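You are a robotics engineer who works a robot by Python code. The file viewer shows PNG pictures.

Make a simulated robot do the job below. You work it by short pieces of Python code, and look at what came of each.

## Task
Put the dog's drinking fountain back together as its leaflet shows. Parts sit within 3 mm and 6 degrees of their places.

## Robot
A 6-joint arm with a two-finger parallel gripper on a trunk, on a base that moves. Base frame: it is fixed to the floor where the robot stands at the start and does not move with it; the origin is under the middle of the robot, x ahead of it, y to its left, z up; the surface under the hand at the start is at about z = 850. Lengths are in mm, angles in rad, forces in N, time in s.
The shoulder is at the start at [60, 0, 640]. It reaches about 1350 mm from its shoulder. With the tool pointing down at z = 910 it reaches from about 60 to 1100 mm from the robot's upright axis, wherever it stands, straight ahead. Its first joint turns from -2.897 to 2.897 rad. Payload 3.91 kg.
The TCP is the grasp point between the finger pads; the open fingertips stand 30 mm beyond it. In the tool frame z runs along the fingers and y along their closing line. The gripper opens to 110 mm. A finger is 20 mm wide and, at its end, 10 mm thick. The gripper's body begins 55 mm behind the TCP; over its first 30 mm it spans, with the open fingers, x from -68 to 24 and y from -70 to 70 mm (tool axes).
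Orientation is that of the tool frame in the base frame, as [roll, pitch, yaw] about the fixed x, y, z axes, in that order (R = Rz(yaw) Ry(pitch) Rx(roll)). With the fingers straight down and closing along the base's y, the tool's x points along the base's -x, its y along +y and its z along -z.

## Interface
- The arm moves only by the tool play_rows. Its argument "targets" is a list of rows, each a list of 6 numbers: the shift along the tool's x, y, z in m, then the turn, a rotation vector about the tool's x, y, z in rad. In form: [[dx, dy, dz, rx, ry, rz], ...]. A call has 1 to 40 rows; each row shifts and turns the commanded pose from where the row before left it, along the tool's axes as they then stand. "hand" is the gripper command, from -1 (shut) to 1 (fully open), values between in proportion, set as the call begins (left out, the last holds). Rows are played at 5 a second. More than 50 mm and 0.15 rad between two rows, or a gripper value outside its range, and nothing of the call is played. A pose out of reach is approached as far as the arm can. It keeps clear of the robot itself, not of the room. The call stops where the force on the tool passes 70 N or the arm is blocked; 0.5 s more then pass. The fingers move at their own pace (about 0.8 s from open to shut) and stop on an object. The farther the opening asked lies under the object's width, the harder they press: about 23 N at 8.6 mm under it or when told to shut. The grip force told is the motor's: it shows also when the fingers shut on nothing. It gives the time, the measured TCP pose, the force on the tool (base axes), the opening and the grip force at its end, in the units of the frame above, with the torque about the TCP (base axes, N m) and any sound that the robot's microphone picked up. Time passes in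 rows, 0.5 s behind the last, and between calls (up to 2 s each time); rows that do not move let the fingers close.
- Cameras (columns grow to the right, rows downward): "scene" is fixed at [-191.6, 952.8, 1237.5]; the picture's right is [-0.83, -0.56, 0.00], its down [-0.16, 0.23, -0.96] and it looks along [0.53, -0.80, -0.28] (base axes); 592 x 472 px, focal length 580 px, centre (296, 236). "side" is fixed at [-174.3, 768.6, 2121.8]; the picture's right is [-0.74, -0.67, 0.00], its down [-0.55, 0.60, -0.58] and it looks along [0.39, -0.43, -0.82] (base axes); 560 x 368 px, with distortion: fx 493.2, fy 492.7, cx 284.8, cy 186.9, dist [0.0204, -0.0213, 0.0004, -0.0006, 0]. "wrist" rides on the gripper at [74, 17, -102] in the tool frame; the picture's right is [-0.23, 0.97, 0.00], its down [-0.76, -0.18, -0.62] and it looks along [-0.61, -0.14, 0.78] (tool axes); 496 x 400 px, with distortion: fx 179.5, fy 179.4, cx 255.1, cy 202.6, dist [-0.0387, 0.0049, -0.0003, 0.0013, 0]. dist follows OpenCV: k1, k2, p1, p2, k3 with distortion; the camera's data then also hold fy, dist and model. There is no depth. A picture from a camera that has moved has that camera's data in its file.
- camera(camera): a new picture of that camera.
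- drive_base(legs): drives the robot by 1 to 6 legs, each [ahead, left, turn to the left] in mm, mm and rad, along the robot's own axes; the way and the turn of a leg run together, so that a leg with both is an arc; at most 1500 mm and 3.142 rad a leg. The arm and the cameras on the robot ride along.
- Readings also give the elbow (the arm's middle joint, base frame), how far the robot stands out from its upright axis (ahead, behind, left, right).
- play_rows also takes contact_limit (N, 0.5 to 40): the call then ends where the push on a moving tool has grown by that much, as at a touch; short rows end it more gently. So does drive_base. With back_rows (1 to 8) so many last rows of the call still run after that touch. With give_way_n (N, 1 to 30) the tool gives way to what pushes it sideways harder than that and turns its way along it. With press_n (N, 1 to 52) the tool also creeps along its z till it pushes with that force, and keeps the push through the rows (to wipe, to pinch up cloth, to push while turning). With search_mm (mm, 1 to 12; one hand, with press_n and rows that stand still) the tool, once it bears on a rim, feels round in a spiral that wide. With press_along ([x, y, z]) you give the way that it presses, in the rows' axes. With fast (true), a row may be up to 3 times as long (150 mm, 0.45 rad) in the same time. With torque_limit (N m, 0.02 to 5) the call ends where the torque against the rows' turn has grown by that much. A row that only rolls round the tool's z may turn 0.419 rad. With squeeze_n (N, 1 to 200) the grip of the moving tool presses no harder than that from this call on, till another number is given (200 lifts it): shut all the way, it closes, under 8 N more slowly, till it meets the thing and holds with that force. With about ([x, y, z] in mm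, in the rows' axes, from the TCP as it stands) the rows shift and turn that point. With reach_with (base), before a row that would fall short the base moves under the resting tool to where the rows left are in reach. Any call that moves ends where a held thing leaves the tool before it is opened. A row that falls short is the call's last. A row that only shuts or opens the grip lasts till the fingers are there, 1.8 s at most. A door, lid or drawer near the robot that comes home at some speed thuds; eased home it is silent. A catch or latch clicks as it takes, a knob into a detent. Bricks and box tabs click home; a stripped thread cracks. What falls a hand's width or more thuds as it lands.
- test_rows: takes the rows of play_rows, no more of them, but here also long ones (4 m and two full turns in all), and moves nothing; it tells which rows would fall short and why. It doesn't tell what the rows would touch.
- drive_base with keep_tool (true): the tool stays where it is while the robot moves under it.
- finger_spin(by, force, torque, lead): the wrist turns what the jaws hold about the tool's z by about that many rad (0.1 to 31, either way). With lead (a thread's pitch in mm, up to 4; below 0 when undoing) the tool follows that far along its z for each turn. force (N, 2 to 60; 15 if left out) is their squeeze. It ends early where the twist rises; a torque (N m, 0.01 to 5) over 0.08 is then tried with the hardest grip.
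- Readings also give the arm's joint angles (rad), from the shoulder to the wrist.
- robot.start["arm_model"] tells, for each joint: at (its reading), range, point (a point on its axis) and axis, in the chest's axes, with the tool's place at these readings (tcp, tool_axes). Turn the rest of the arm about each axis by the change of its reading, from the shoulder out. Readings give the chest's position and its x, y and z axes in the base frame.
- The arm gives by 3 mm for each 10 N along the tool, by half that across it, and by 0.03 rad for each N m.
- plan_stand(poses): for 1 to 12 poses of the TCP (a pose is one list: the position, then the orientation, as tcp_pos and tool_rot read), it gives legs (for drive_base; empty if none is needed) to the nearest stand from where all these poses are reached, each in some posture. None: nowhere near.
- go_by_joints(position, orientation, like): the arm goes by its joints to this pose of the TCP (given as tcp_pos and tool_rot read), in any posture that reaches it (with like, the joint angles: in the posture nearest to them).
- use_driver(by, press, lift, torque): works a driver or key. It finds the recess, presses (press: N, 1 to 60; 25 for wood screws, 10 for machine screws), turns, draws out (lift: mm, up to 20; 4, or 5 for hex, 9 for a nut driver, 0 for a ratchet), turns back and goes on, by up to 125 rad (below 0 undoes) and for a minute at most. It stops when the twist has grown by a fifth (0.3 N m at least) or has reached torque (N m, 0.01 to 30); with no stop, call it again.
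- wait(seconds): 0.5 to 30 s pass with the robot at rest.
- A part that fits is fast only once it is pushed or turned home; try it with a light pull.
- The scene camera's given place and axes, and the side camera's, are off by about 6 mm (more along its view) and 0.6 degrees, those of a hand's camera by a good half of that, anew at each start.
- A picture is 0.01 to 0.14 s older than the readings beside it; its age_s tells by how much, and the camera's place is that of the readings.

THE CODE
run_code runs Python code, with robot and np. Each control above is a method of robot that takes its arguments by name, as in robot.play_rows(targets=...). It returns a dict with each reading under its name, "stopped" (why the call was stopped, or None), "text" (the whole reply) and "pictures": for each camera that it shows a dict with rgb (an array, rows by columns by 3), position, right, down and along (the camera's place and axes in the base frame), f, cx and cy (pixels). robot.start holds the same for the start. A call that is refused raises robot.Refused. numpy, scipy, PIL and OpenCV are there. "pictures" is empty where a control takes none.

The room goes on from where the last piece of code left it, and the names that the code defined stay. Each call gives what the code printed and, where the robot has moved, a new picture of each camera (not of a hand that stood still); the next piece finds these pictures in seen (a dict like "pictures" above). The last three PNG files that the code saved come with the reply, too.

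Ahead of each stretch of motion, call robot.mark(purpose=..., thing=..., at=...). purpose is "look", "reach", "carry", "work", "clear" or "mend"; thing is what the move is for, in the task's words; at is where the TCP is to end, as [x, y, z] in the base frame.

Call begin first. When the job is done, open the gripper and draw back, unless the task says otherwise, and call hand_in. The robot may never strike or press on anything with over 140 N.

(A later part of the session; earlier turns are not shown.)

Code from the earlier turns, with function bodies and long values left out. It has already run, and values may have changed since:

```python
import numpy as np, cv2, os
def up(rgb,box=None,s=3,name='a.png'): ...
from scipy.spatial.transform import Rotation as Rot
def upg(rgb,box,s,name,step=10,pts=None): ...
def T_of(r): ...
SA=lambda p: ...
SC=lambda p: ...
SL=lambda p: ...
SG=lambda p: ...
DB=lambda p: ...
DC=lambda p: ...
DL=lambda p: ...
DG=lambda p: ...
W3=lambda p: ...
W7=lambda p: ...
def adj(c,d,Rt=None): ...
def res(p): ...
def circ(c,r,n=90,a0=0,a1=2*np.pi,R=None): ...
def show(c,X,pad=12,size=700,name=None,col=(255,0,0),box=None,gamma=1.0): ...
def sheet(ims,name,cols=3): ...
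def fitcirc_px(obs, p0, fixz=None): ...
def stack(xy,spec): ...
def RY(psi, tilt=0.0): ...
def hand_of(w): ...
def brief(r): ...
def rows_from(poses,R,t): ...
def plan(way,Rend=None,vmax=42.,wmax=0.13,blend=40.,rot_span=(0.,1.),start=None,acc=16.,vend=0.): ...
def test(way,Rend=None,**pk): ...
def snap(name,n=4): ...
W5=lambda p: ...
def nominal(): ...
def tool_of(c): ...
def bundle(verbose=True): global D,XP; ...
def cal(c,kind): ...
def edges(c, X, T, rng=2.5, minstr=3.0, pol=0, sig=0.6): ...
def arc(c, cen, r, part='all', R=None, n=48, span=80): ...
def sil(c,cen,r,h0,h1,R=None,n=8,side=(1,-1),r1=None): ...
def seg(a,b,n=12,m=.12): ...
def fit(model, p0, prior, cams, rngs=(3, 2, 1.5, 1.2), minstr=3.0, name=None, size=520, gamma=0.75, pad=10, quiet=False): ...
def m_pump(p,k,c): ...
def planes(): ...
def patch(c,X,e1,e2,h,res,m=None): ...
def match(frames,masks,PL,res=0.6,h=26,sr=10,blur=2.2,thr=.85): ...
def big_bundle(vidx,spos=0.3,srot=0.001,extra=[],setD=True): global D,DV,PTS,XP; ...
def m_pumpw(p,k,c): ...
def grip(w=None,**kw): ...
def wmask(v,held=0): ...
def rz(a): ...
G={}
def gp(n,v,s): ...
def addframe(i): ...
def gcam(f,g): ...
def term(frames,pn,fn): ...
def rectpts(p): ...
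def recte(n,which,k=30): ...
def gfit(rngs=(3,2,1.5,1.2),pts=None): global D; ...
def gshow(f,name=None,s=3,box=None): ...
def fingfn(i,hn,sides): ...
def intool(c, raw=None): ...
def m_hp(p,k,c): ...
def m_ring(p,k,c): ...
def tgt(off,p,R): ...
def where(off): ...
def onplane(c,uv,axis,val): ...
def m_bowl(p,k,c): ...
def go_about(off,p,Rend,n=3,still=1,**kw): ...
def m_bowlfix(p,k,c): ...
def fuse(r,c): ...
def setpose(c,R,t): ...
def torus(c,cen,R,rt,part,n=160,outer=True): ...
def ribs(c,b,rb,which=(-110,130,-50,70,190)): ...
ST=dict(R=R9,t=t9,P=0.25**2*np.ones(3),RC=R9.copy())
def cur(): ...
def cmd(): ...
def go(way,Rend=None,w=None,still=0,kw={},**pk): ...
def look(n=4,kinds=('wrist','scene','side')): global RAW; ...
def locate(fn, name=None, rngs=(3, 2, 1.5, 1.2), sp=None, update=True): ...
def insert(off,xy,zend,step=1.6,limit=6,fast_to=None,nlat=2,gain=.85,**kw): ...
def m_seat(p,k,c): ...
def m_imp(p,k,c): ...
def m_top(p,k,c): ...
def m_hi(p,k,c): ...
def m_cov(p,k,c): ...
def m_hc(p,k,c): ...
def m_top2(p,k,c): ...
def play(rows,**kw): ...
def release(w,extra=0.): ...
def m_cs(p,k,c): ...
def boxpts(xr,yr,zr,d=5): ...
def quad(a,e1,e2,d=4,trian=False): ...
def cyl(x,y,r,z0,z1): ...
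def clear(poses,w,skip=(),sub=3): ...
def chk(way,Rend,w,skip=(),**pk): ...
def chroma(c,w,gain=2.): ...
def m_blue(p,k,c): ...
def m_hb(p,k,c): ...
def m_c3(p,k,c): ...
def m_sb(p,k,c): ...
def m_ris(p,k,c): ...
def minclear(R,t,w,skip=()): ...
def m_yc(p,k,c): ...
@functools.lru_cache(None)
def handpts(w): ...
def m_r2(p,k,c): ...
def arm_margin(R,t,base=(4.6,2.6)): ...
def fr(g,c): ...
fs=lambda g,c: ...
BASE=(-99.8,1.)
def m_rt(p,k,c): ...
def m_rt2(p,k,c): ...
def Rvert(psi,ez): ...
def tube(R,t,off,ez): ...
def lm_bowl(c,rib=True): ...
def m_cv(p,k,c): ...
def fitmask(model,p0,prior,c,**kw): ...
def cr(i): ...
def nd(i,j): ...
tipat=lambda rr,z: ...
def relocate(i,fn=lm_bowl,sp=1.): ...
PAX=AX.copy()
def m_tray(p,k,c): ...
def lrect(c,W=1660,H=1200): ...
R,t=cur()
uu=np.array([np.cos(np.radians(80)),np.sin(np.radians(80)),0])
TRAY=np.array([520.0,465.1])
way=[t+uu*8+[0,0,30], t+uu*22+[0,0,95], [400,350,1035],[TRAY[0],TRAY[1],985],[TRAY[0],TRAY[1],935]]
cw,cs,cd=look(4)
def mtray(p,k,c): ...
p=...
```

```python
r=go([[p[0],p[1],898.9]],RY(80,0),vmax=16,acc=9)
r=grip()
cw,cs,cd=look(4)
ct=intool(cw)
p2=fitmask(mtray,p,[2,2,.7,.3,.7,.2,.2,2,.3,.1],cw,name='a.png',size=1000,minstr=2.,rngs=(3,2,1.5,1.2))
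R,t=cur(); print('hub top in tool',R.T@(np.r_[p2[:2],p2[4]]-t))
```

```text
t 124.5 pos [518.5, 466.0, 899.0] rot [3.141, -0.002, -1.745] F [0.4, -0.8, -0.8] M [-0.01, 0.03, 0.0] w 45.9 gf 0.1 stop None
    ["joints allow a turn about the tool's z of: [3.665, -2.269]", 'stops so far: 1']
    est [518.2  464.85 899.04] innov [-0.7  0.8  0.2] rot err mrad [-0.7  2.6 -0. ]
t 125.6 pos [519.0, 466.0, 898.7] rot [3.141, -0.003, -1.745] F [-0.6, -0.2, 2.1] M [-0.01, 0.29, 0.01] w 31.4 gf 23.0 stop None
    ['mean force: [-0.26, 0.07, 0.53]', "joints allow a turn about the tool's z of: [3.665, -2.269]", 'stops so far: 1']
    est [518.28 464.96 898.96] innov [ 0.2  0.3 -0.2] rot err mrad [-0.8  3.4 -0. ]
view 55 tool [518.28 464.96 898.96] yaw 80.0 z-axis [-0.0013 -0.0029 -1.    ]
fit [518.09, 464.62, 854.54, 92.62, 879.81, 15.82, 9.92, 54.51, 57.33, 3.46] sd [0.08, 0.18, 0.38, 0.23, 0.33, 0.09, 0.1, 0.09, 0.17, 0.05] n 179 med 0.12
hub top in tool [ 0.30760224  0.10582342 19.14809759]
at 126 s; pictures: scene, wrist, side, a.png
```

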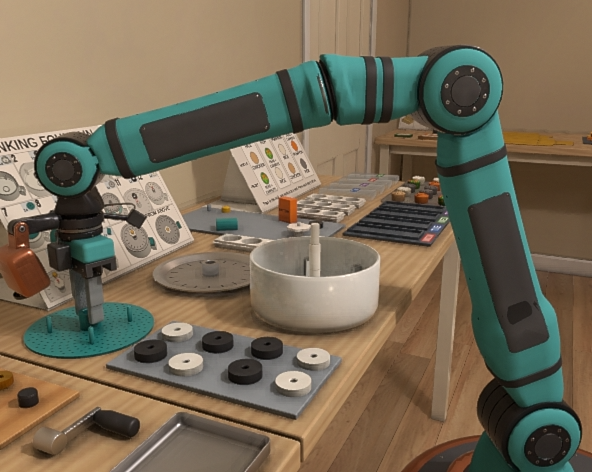

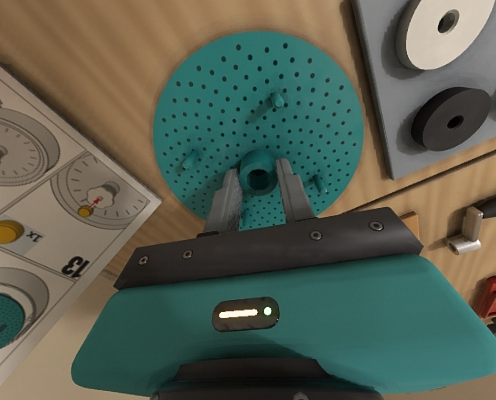

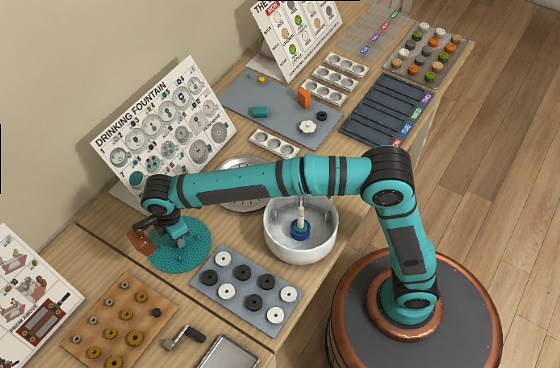

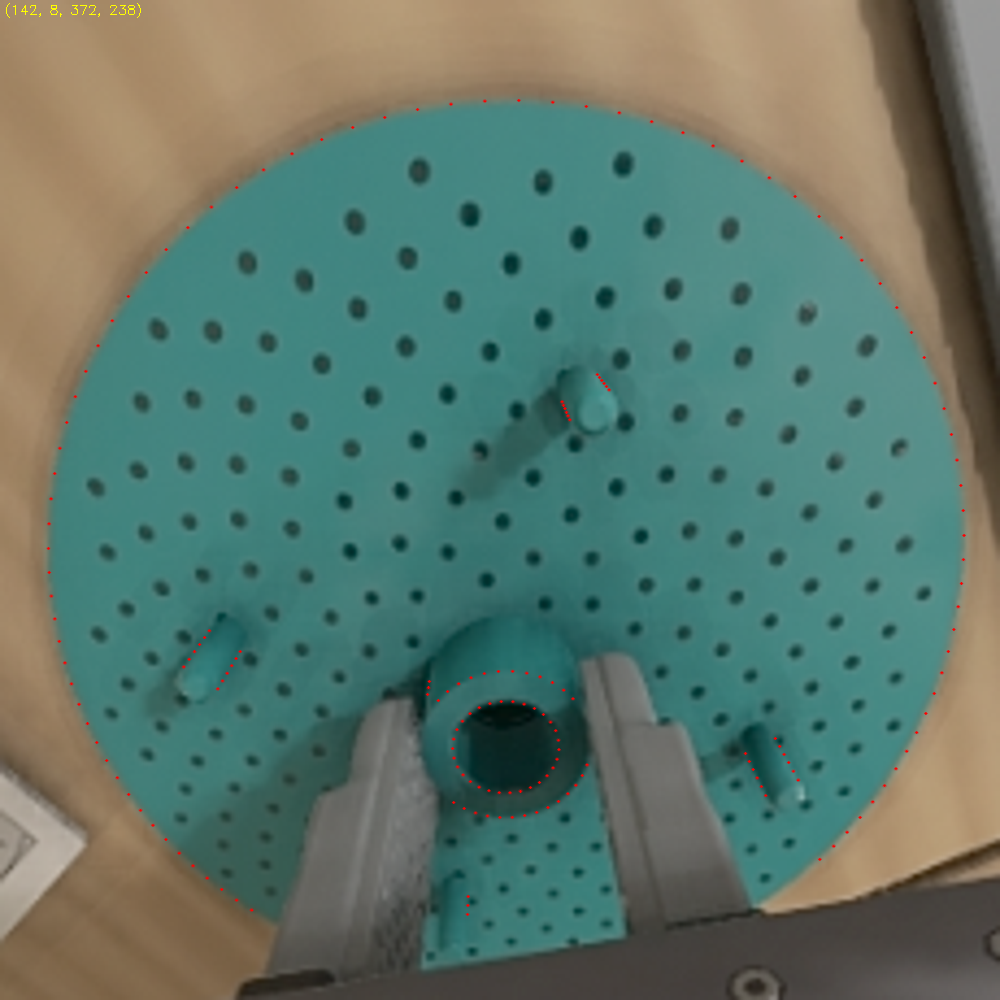

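```python
R,t=cur(); OFF=R.T@(np.r_[p2[:2],852.0]-t); print(OFF, PAX)
Re=RY(79.85,0)
hov=tgt(OFF,[PAX[0],PAX[1],1004],Re)
way=[t+[0,0,45],[450,390,1030],[330,262,1066],hov+[0,0,10],hov]
for R_,t_ in plan(way,Re,start=cmd()): print(np.round(t_), 'bottom',round(t_[2]-47), 'dist',round(np.hypot(*(t_[:2]-PAX[:2]))))
chk(way,Re,31)
```

```text
[ 0.22127249  0.08440718 46.96259758] [279.465761   207.50744863]
[518. 465. 910.] bottom 863 dist 351
[516. 462. 935.] bottom 888 dist 347
[500. 445. 967.] bottom 920 dist 324
[480. 423. 993.] bottom 946 dist 294
[ 459.  400. 1017.] bottom 970 dist 263
[ 434.  373. 1034.] bottom 987 dist 227
[ 408.  345. 1043.] bottom 996 dist 188
[ 381.  317. 1051.] bottom 1004 dist 149
[ 354.  288. 1059.] bottom 1012 dist 110
[ 328.  259. 1064.] bottom 1017 dist 71
[ 301.  230. 1063.] bottom 1016 dist 31
[ 283.  212. 1059.] bottom 1012 dist 6
[ 280.  208. 1051.] bottom 1004 dist 0
13 rows; every row is in reach {'tube': (27, 'fing', [280, 208, 1051])}
at 126 s; pictures: scene, wrist, side
```

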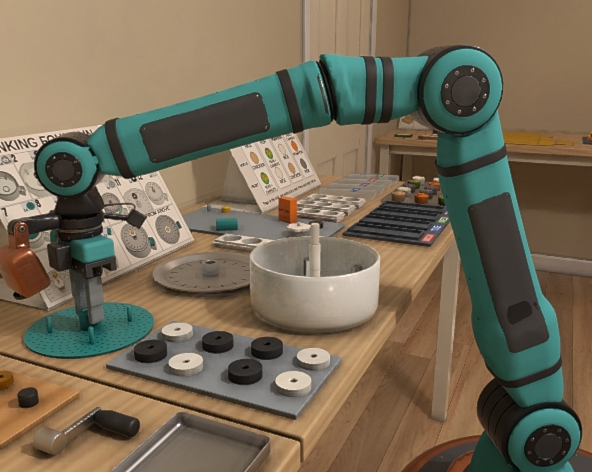

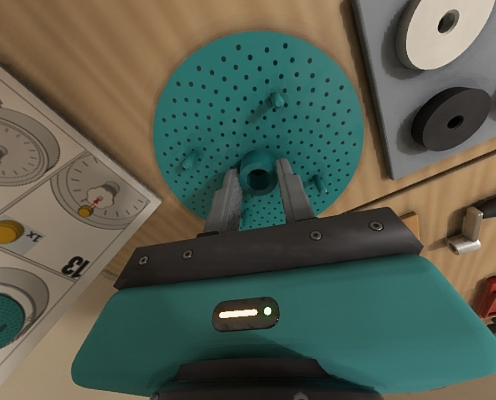

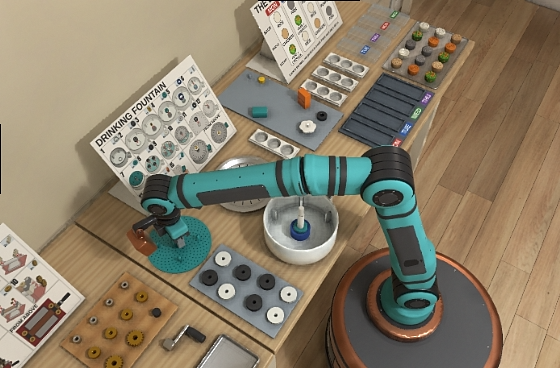

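```python
robot.mark(purpose='carry',thing='filter tray',at=[279.5,207.5,949.5])
way=[t+[0,0,50],[450,390,1040],[330,262,1076],hov+[0,0,14],hov]
r=go(way,Re)
cw,cs,cd=look(4)
print(where(OFF))
up(cw['rgb'],None,3,'w.png'); up(cs['rgb'],(230,150,410,340),6,'s.png')
```

```text
t 128.6 pos [280.6, 206.3, 1049.1] rot [3.141, 0.0, -1.745] F [0.7, -0.4, -1.6] M [0.04, -0.03, -0.01] w 31.3 gf 22.6 stop None
    ["joints allow a turn about the tool's z of: [3.84, -2.094]", 'stops so far: 1']
    est [ 279.78  206.66 1049.85] innov [ 0.2 -1.1 -1.2] rot err mrad [-1.6 -0.8 -2.4]
view 56 tool [ 279.78  206.66 1049.85] yaw 79.99 z-axis [-0.0014  0.0011 -1.    ]
[ 279.59  206.51 1002.89]
at 129 s; pictures: scene, wrist, side, w.png, s.png
```

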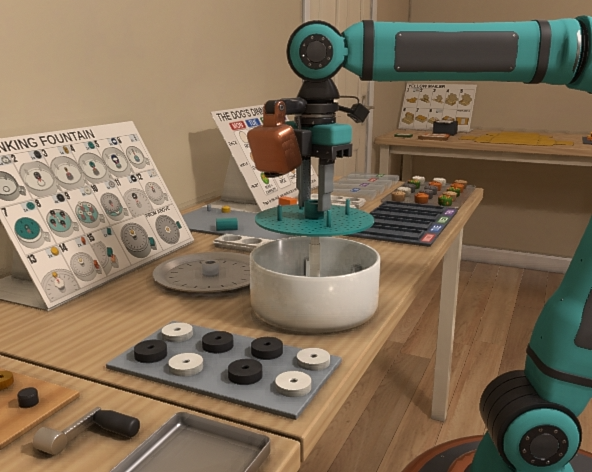

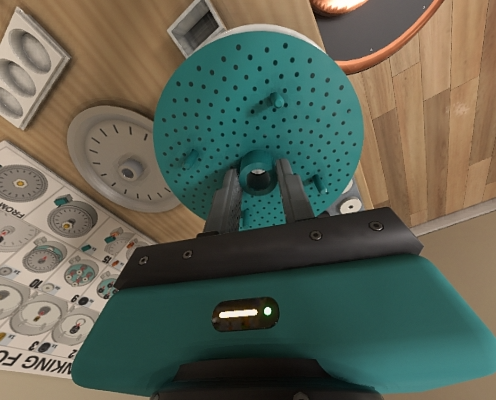

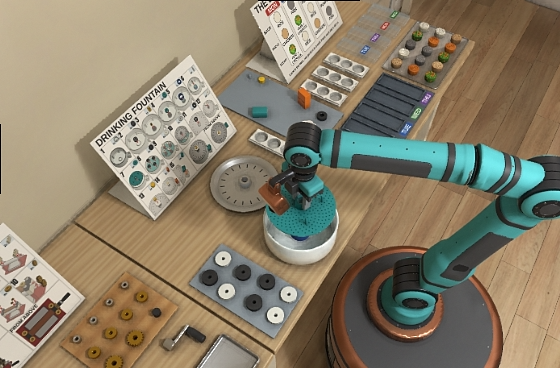

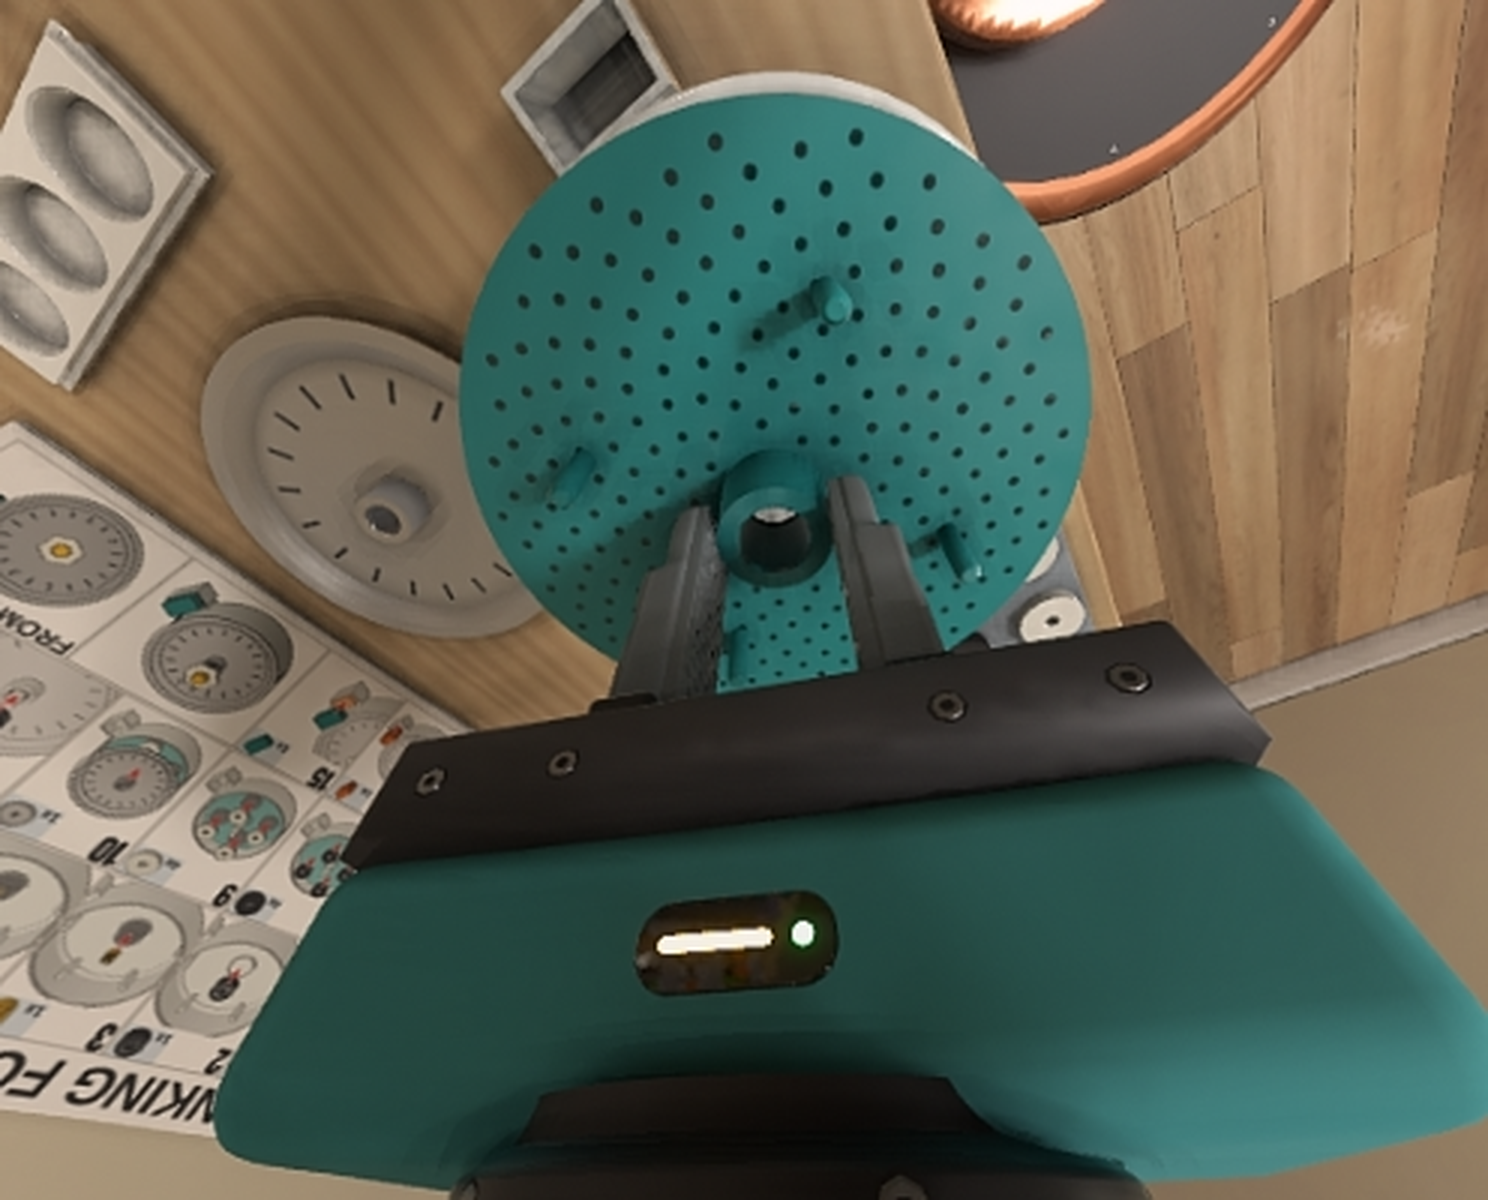

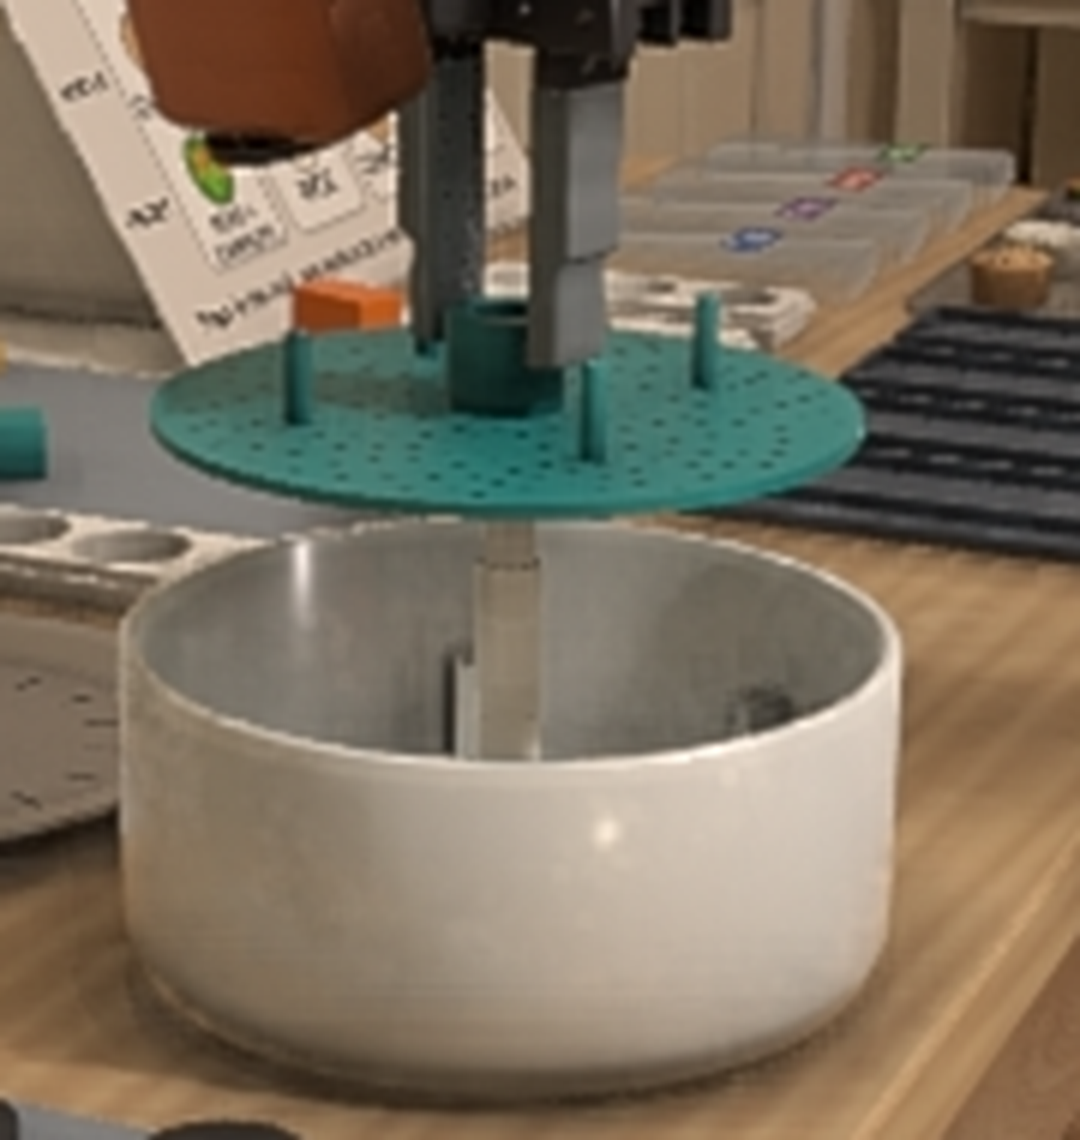

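```python
def mtray6(p,k,c):
    # world pose: bottom centre, tilt rx, ry (deg), post angle
    R=Rot.from_rotvec(np.radians([p[3],p[4],0])).as_matrix(); o=np.array(p[:3]); e=R[:,2]
    L=[arc(c,o+e*2.6,92.62,'all',R=R,n=120),arc(c,o+e*27.8,15.8,'all',R=R,n=40),arc(c,o+e*27.8,9.9,'all',R=R,n=30),sil(c,o,15.8,6,25,R=R)]
    for j in range(4):
        an=np.radians(p[5]+90*j); L.append(sil(c,o+R@[57.4*np.cos(an),57.4*np.sin(an),0],3.45,7,23,R=R,n=6))
    return L
q=fitmask(mtray6,np.r_[where(OFF),0,0,54.5],[1,1,.5,1,1,1],cw,minstr=2.,rngs=(2,1.5,1.2))
R,t=cur(); print(R.T@(q[:3]-t),OFF)
c2=locate(lambda c:[torus(c,G['bowl'][:3],G['bowl'][3],G['bowl'][4],(-48,22),260)],name='a.png',update=False)
```

```text
fit [279.61, 206.55, 1002.79, -0.05, 0.0, 54.47] sd [0.04, 0.04, 0.07, 0.09, 0.07, 0.1] n 175 med 0.11
[ 0.18293515  0.0774961  47.06733635] [ 0.22127249  0.08440718 46.96259758]
located [ 281.44  205.94 1049.84] shift [ 1.66 -0.72 -0.02] n 47 med 0.09
at 129 s; pictures: a.png
```

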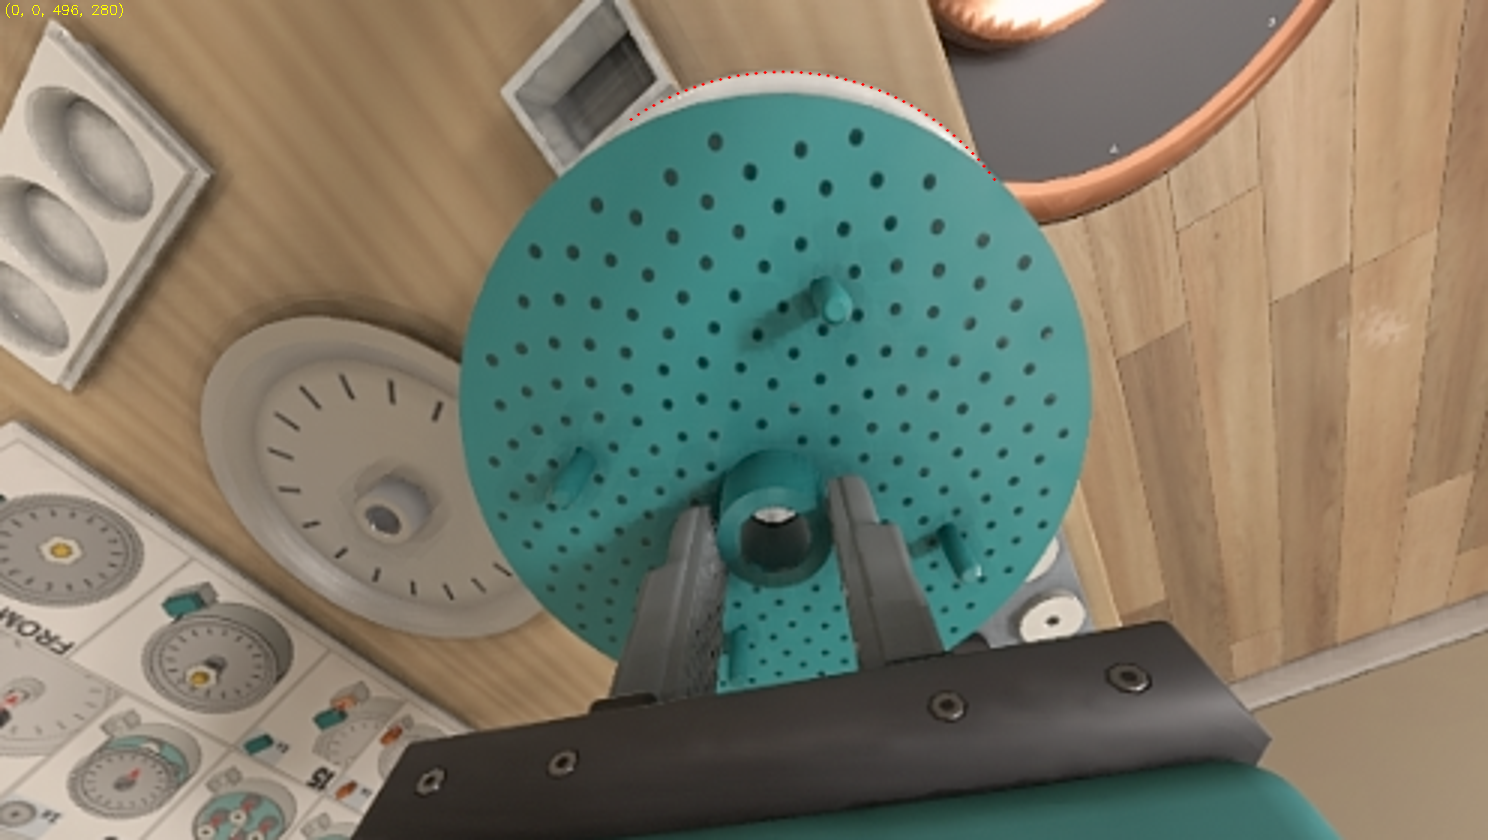

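```python
def mt(p,k,c):
    o=np.array(p[:3]); 
    if k==0: return [arc(c,o+[0,0,.3],92.62,(-88,88),n=100),arc(c,o+[0,0,2.6],92.62,(90,135),n=100),arc(c,o+[0,0,2.6],92.62,(-135,-90),n=100)]
    return [arc(c,o+[0,0,.5],92.62,(-50,85),n=100),arc(c,o+[0,0,2.6],92.62,(92,130),n=100)]
qq=fit(mt,where(OFF),[2,2,1],[cs,cd],name='a.png',size=700)
def mb(p,k,c):
    b=G['bowl']; o=np.r_[p[:2],p[2]]
    if k==0: return [sil(c,[p[0],p[1],0],104.95,885,935,n=14),sil(c,[p[0],p[1],0],8.55,945,961,n=8),torus(c,o,b[3],b[4],(95,150)),torus(c,o,b[3],b[4],(-150,-95))]
    return [sil(c,[p[0],p[1],0],104.95,885,935,n=14,side=(1,-1))]
qb=fit(mb,G['bowl'][:3],[2,2,.3],[cs,cd],name='b.png',size=700)
```

```text
fit [279.76, 207.89, 1000.77] sd [0.32, 0.5, 0.23] n 107 med 0.31
fit [280.02, 207.06, 941.53] sd [0.42, 0.64, 0.24] n 117 med 0.14
at 129 s; pictures: a.png, b.png
```

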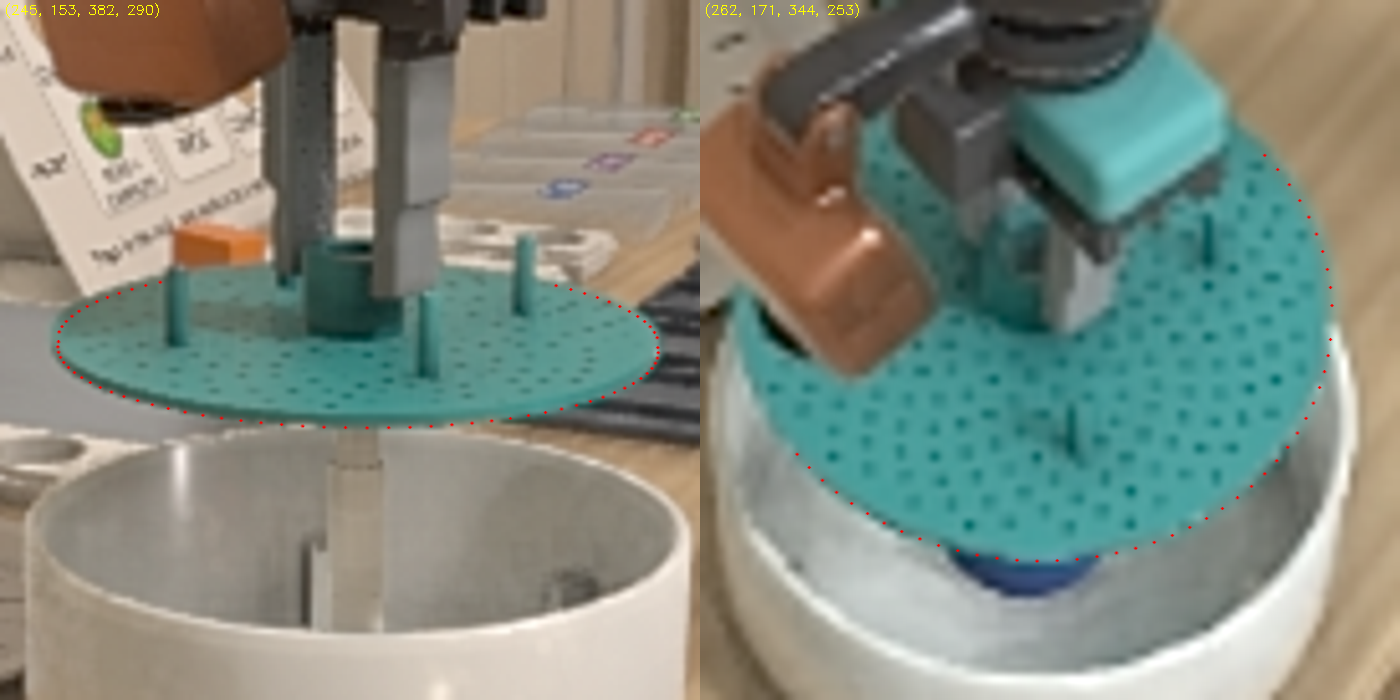

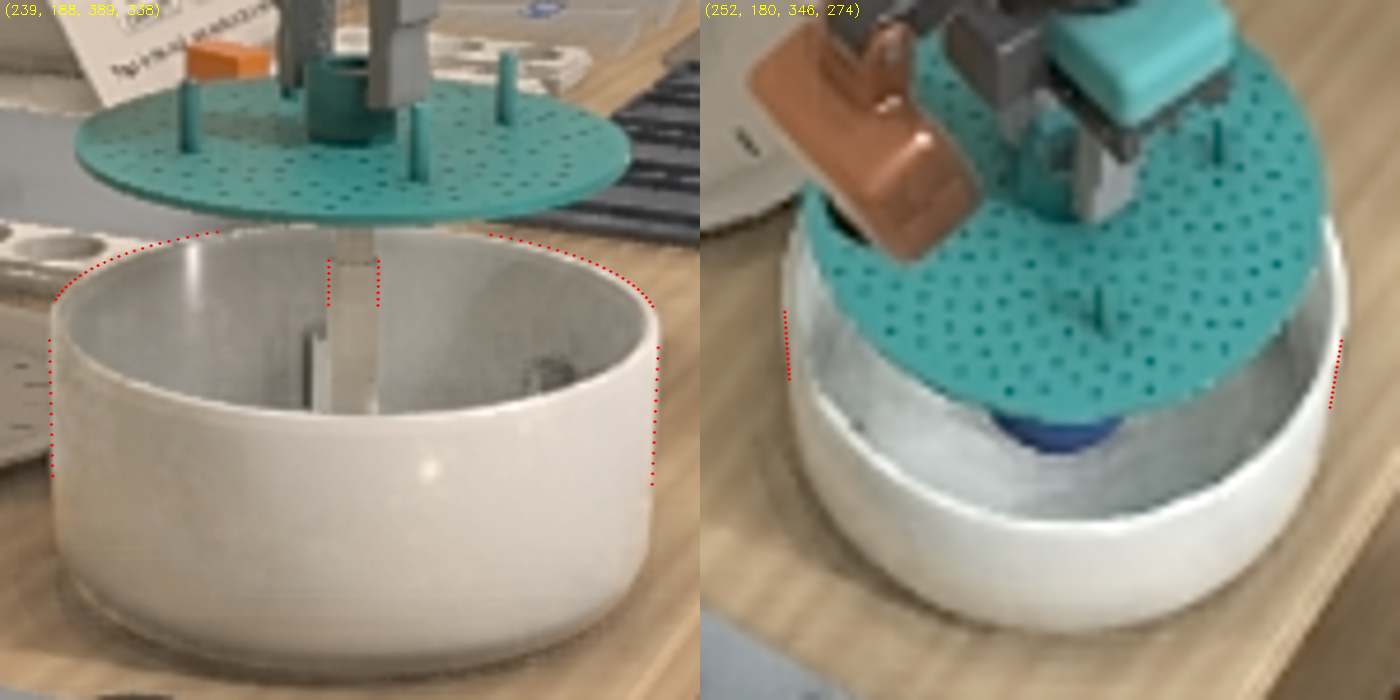

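```python
ST['t']=ST['t']+[0.8,-0.4,0]
r=insert(OFF,PAX[:2],966.5,step=4.5,limit=4)
cw,cs,cd=look(4)
q=fitmask(mtray6,np.r_[where(OFF),0,0,54.5],[1,1,.5,1,1,1],cw,minstr=2.,rngs=(2,1.5,1.2))
def mtip(p,k,c): return [arc(c,p[:3],p[3],(60,300),n=40)]
tp=fit(mtip,[PAX[0],PAX[1],994.2,6.3],[2,2,.3,.3],[cw],name='a.png',size=800,pad=25)
up(cw['rgb'],(200,120,320,230),8,'w.png')
```

```text
lateral [-0.79  1.19]
t 130.8 pos [279.3, 209.2, 1014.4] rot [-3.141, 0.0, -1.745] F [1.2, -0.3, -1.9] M [0.0, -0.01, 0.01] w 31.3 gf 22.7 stop None
    ["joints allow a turn about the tool's z of: [3.665, -2.094]", 'stops so far: 1']
    est [ 279.14  208.52 1013.97] innov [-1.   1.7  0.8] rot err mrad [ 0.2 -0.9 -2. ]
part at [279.03 208.36 967.01]
view 57 tool [ 279.14  208.52 1013.97] yaw 79.98 z-axis [ 0.0002  0.001  -1.    ]
fit [279.05, 208.41, 966.93, -0.01, -0.09, 54.44] sd [0.04, 0.04, 0.07, 0.1, 0.07, 0.11] n 172 med 0.12
fit [278.18, 207.76, 994.19, 5.96] sd [0.11, 0.2, 0.3, 0.08] n 30 med 0.08
at 131 s; pictures: scene, wrist, side, a.png, w.png
```

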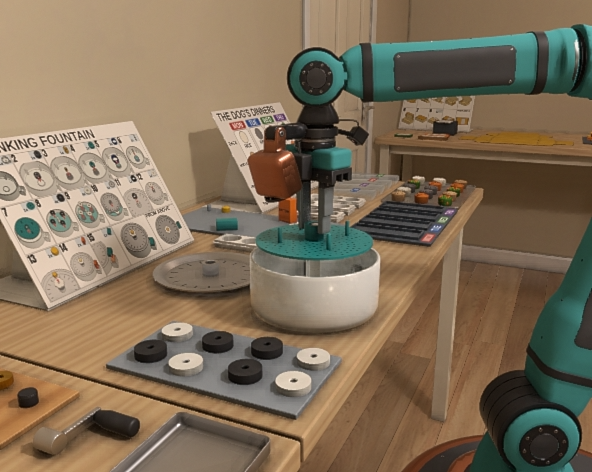

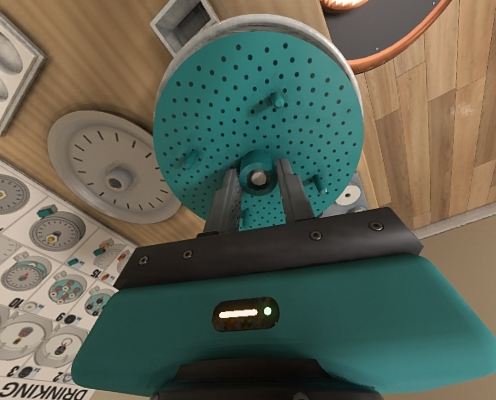

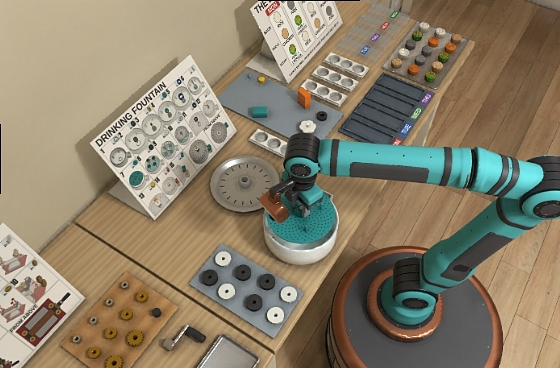

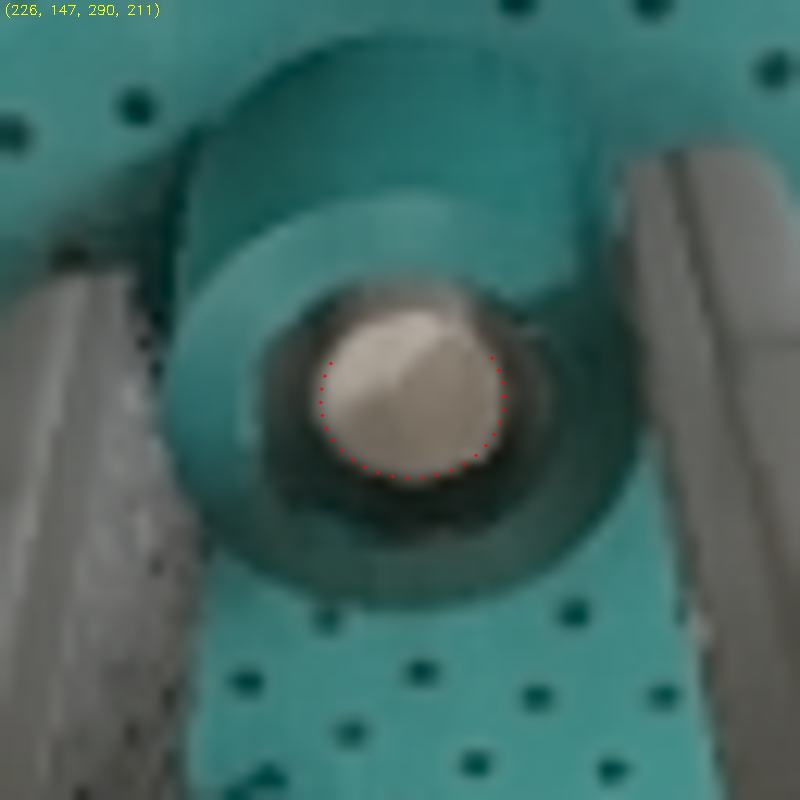

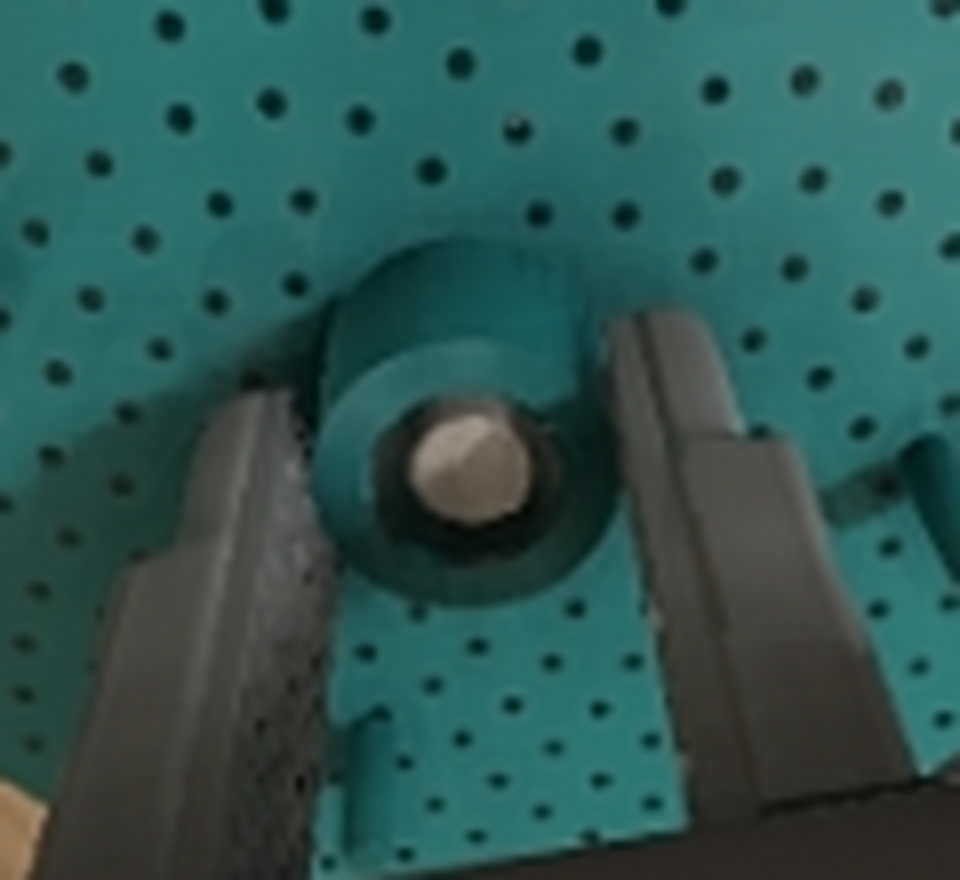

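```python
c2=locate(lambda c:[torus(c,G['bowl'][:3],G['bowl'][3],G['bowl'][4],(-70,70),260)],name='a.png',update=False,sp=1.)
print(where(OFF))
```

```text
located [ 279.92  207.55 1014.51] shift [ 0.78 -0.97  0.54] n 97 med 0.12
[279.03 208.36 967.01]
at 131 s; pictures: a.png
```

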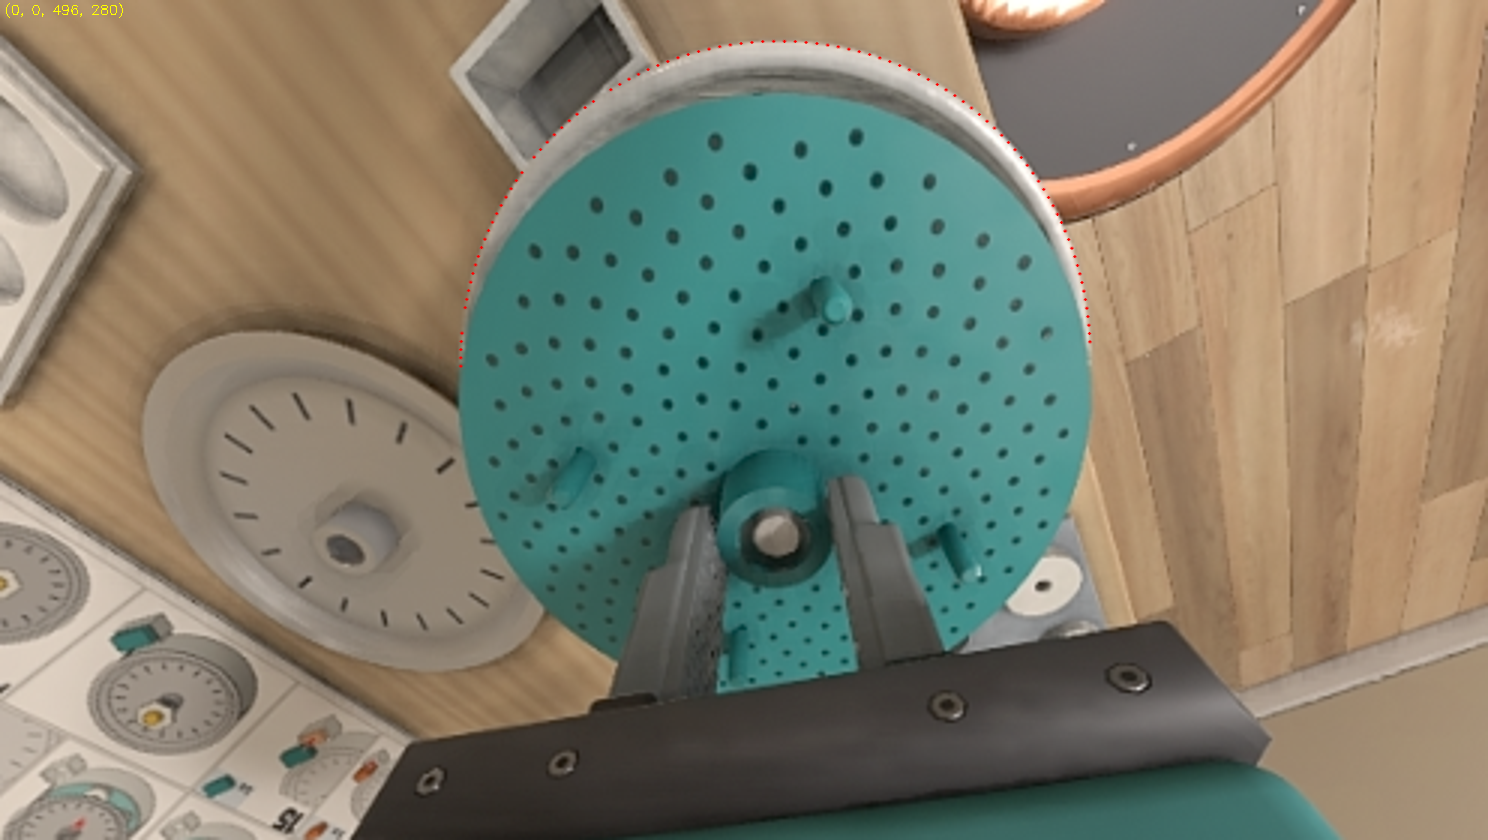

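```python
ST['t']=ST['t']+np.r_[np.array(PAX[:2])+[0.65,0.1]-where(OFF)[:2],0.5]; ST['P']=np.ones(3)*.2**2
r=insert(OFF,PAX[:2],906.,step=4.5,limit=4,nlat=1,gain=1.)
cw,cs,cd=look(4)
c2=locate(lambda c:lm_bowl(c,rib=False),name='a.png',sp=.8)
q=fitmask(mtray6,np.r_[where(OFF),0,0,54.5],[1,1,.5,1,1,1],c2,minstr=2.,rngs=(2,1.5,1.2))
print(where(OFF))
```

```text
lateral [-0.65 -0.1 ]
t 134.4 pos [278.7, 208.2, 953.1] rot [-3.141, 0.0, -1.745] F [-0.2, -0.5, -1.9] M [-0.04, -0.01, 0.02] w 31.3 gf 23.2 stop None
    ["joints allow a turn about the tool's z of: [3.665, -2.094]", 'stops so far: 1']
    est [278.78 207.97 953.01] innov [-1.4  0.5  0.1] rot err mrad [ 0.3  0.1 -2. ]
part at [278.67 207.77 906.05]
view 58 tool [278.78 207.97 953.01] yaw 79.99 z-axis [ 0.0002  0.     -1.    ]
located [279.32 207.79 953.33] shift [ 0.53 -0.19  0.32] n 127 med 0.13
fit [279.24, 207.64, 906.43, -0.19, -0.03, 54.55] sd [0.05, 0.04, 0.09, 0.11, 0.08, 0.11] n 164 med 0.11
[279.19 207.61 906.37]
at 134 s; pictures: scene, wrist, side, a.png
```

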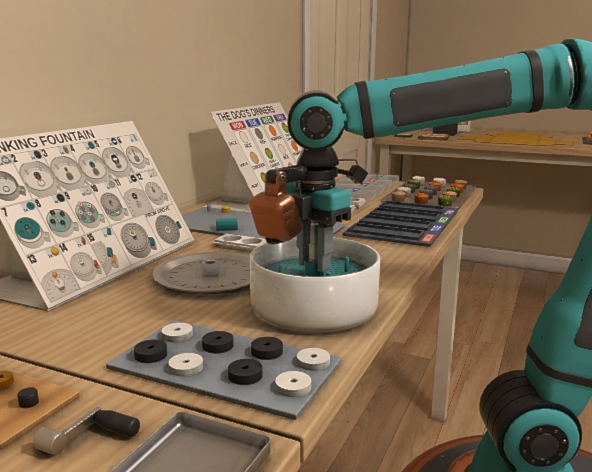

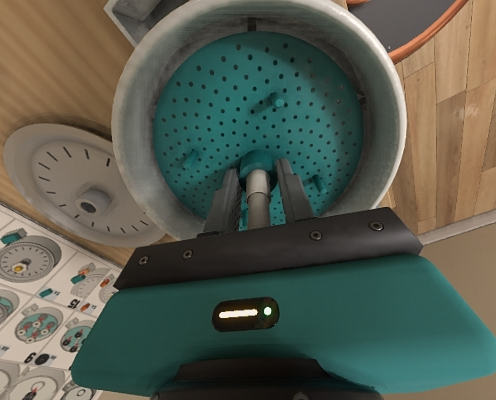

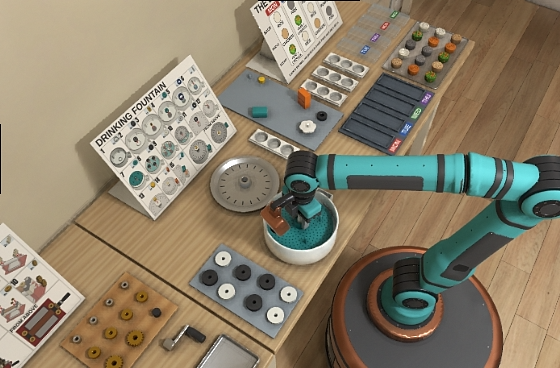

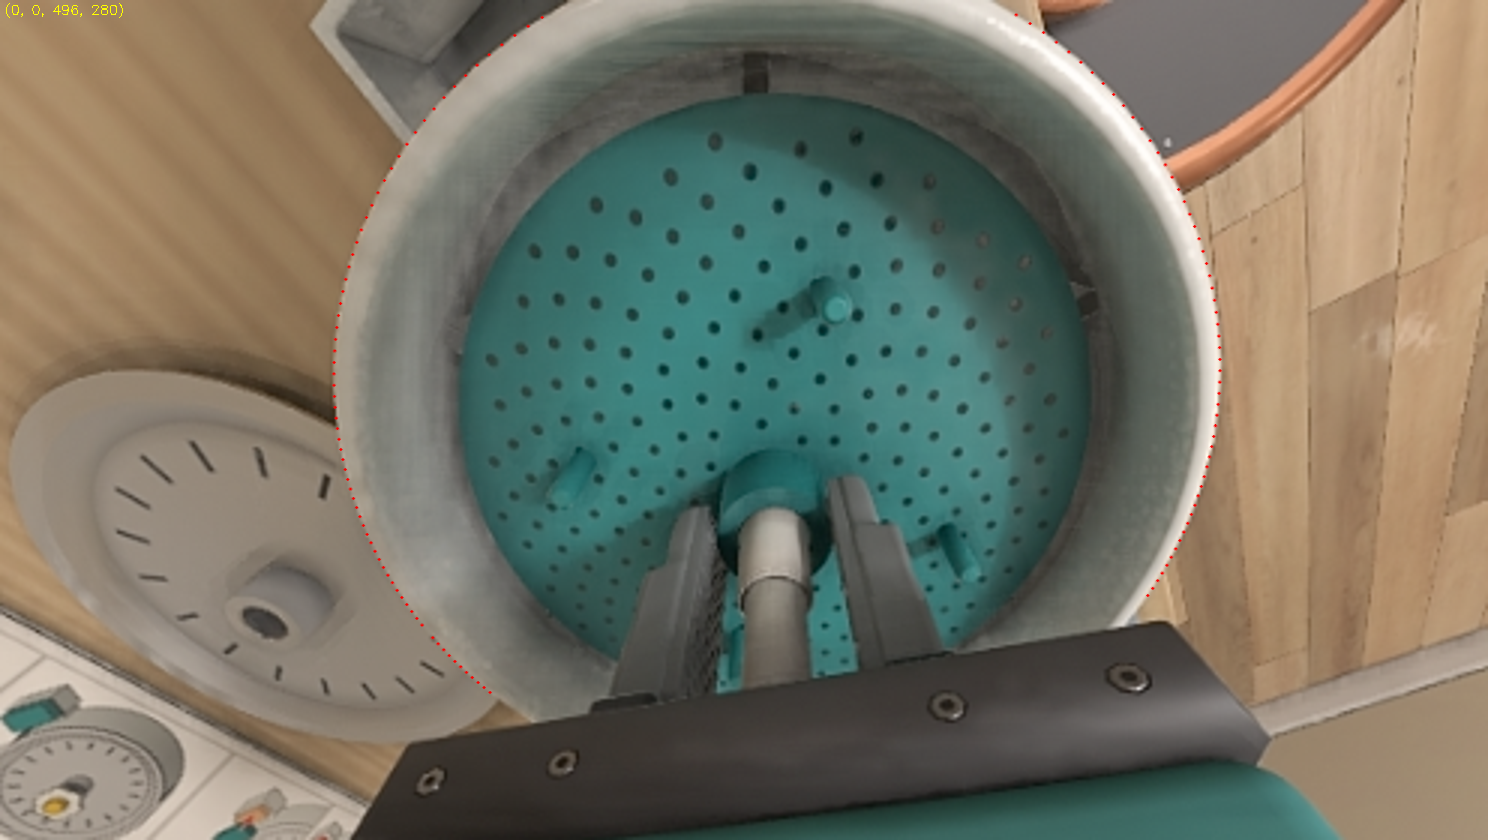

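```python
r=insert(OFF,PAX[:2],897.5,step=1.2,limit=8,nlat=1)
print(r['text'])
cw,cs,cd=look(4)
c2=locate(lambda c:lm_bowl(c,rib=False),sp=1.)
q=fitmask(mtray6,np.r_[where(OFF),0,0,54.5],[1,1,2,1,1,1],c2,minstr=2.,rngs=(2,1.5,1.2),name='a.png',size=900)
print(where(OFF))
```

```text
lateral [ 0.23 -0.09]
t 135.8 pos [278.7, 207.3, 952.4] rot [3.141, 0.0, -1.745] F [1.0, -0.2, -0.1] M [0.06, -0.09, -0.05] w 31.4 gf 23.6 stop stopped in row 5: the force on the tool changed by as much as was asked; the commanded pose now lies on the row's line, as far along as the tool got
    ["joints allow a turn about the tool's z of: [3.665, -2.094]", 'stops so far: 1', "stopped in row 5: the force on the tool changed by as much as was asked; the commanded pose now lies on the row's line, as far along as the tool got"]
    est [278.13 207.28 952.57] innov [-1.8 -0.5  8.1] rot err mrad [-1.   0.2 -1. ]
part at [277.96 207.09 905.6 ]
time: 135.8
tcp_pos: [278.7, 207.3, 952.4]
tool_rot: [3.141, 0.0, -1.745]
ft_force: [1.0, -0.2, -0.1]
moment: [0.06, -0.09, -0.05]
gripper_width: 31.4
gripper_force: 23.6
joint angles: [-0.579, -0.365, 0.0, 2.114, 0.0, 1.393, -0.815]
elbow: [-179.7, -90.1, 1211.2]
joints allow a turn about the tool's z of: [3.665, -2.094]
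robot x, y, heading: [-99.7, 1.0, 0.002]
stands out: [440.0, 305.0, 329.0, 305.0]
chest position: [-38.3, 0.5, 640.3]
chest axes: [[1.0, 0.0, -0.0012], [0.0, 1.0, -0.0002], [0.0012, 0.0002, 1.0]]
stops so far: 1
stopped in row 5: the force on the tool changed by as much as was asked; the commanded pose now lies on the row's line, as far along as the tool got
view 59 tool [278.13 207.28 952.57] yaw 79.94 z-axis [-0.001   0.0002 -1.    ]
located [279.61 207.06 953.12] shift [ 1.48 -0.22  0.55] n 127 med 0.1
fit [279.49, 206.88, 906.23, -0.16, 0.05, 54.44] sd [0.04, 0.04, 0.1, 0.13, 0.08, 0.1] n 171 med 0.12
[279.45 206.91 906.16]
at 136 s; pictures: scene, wrist, side, a.png
```

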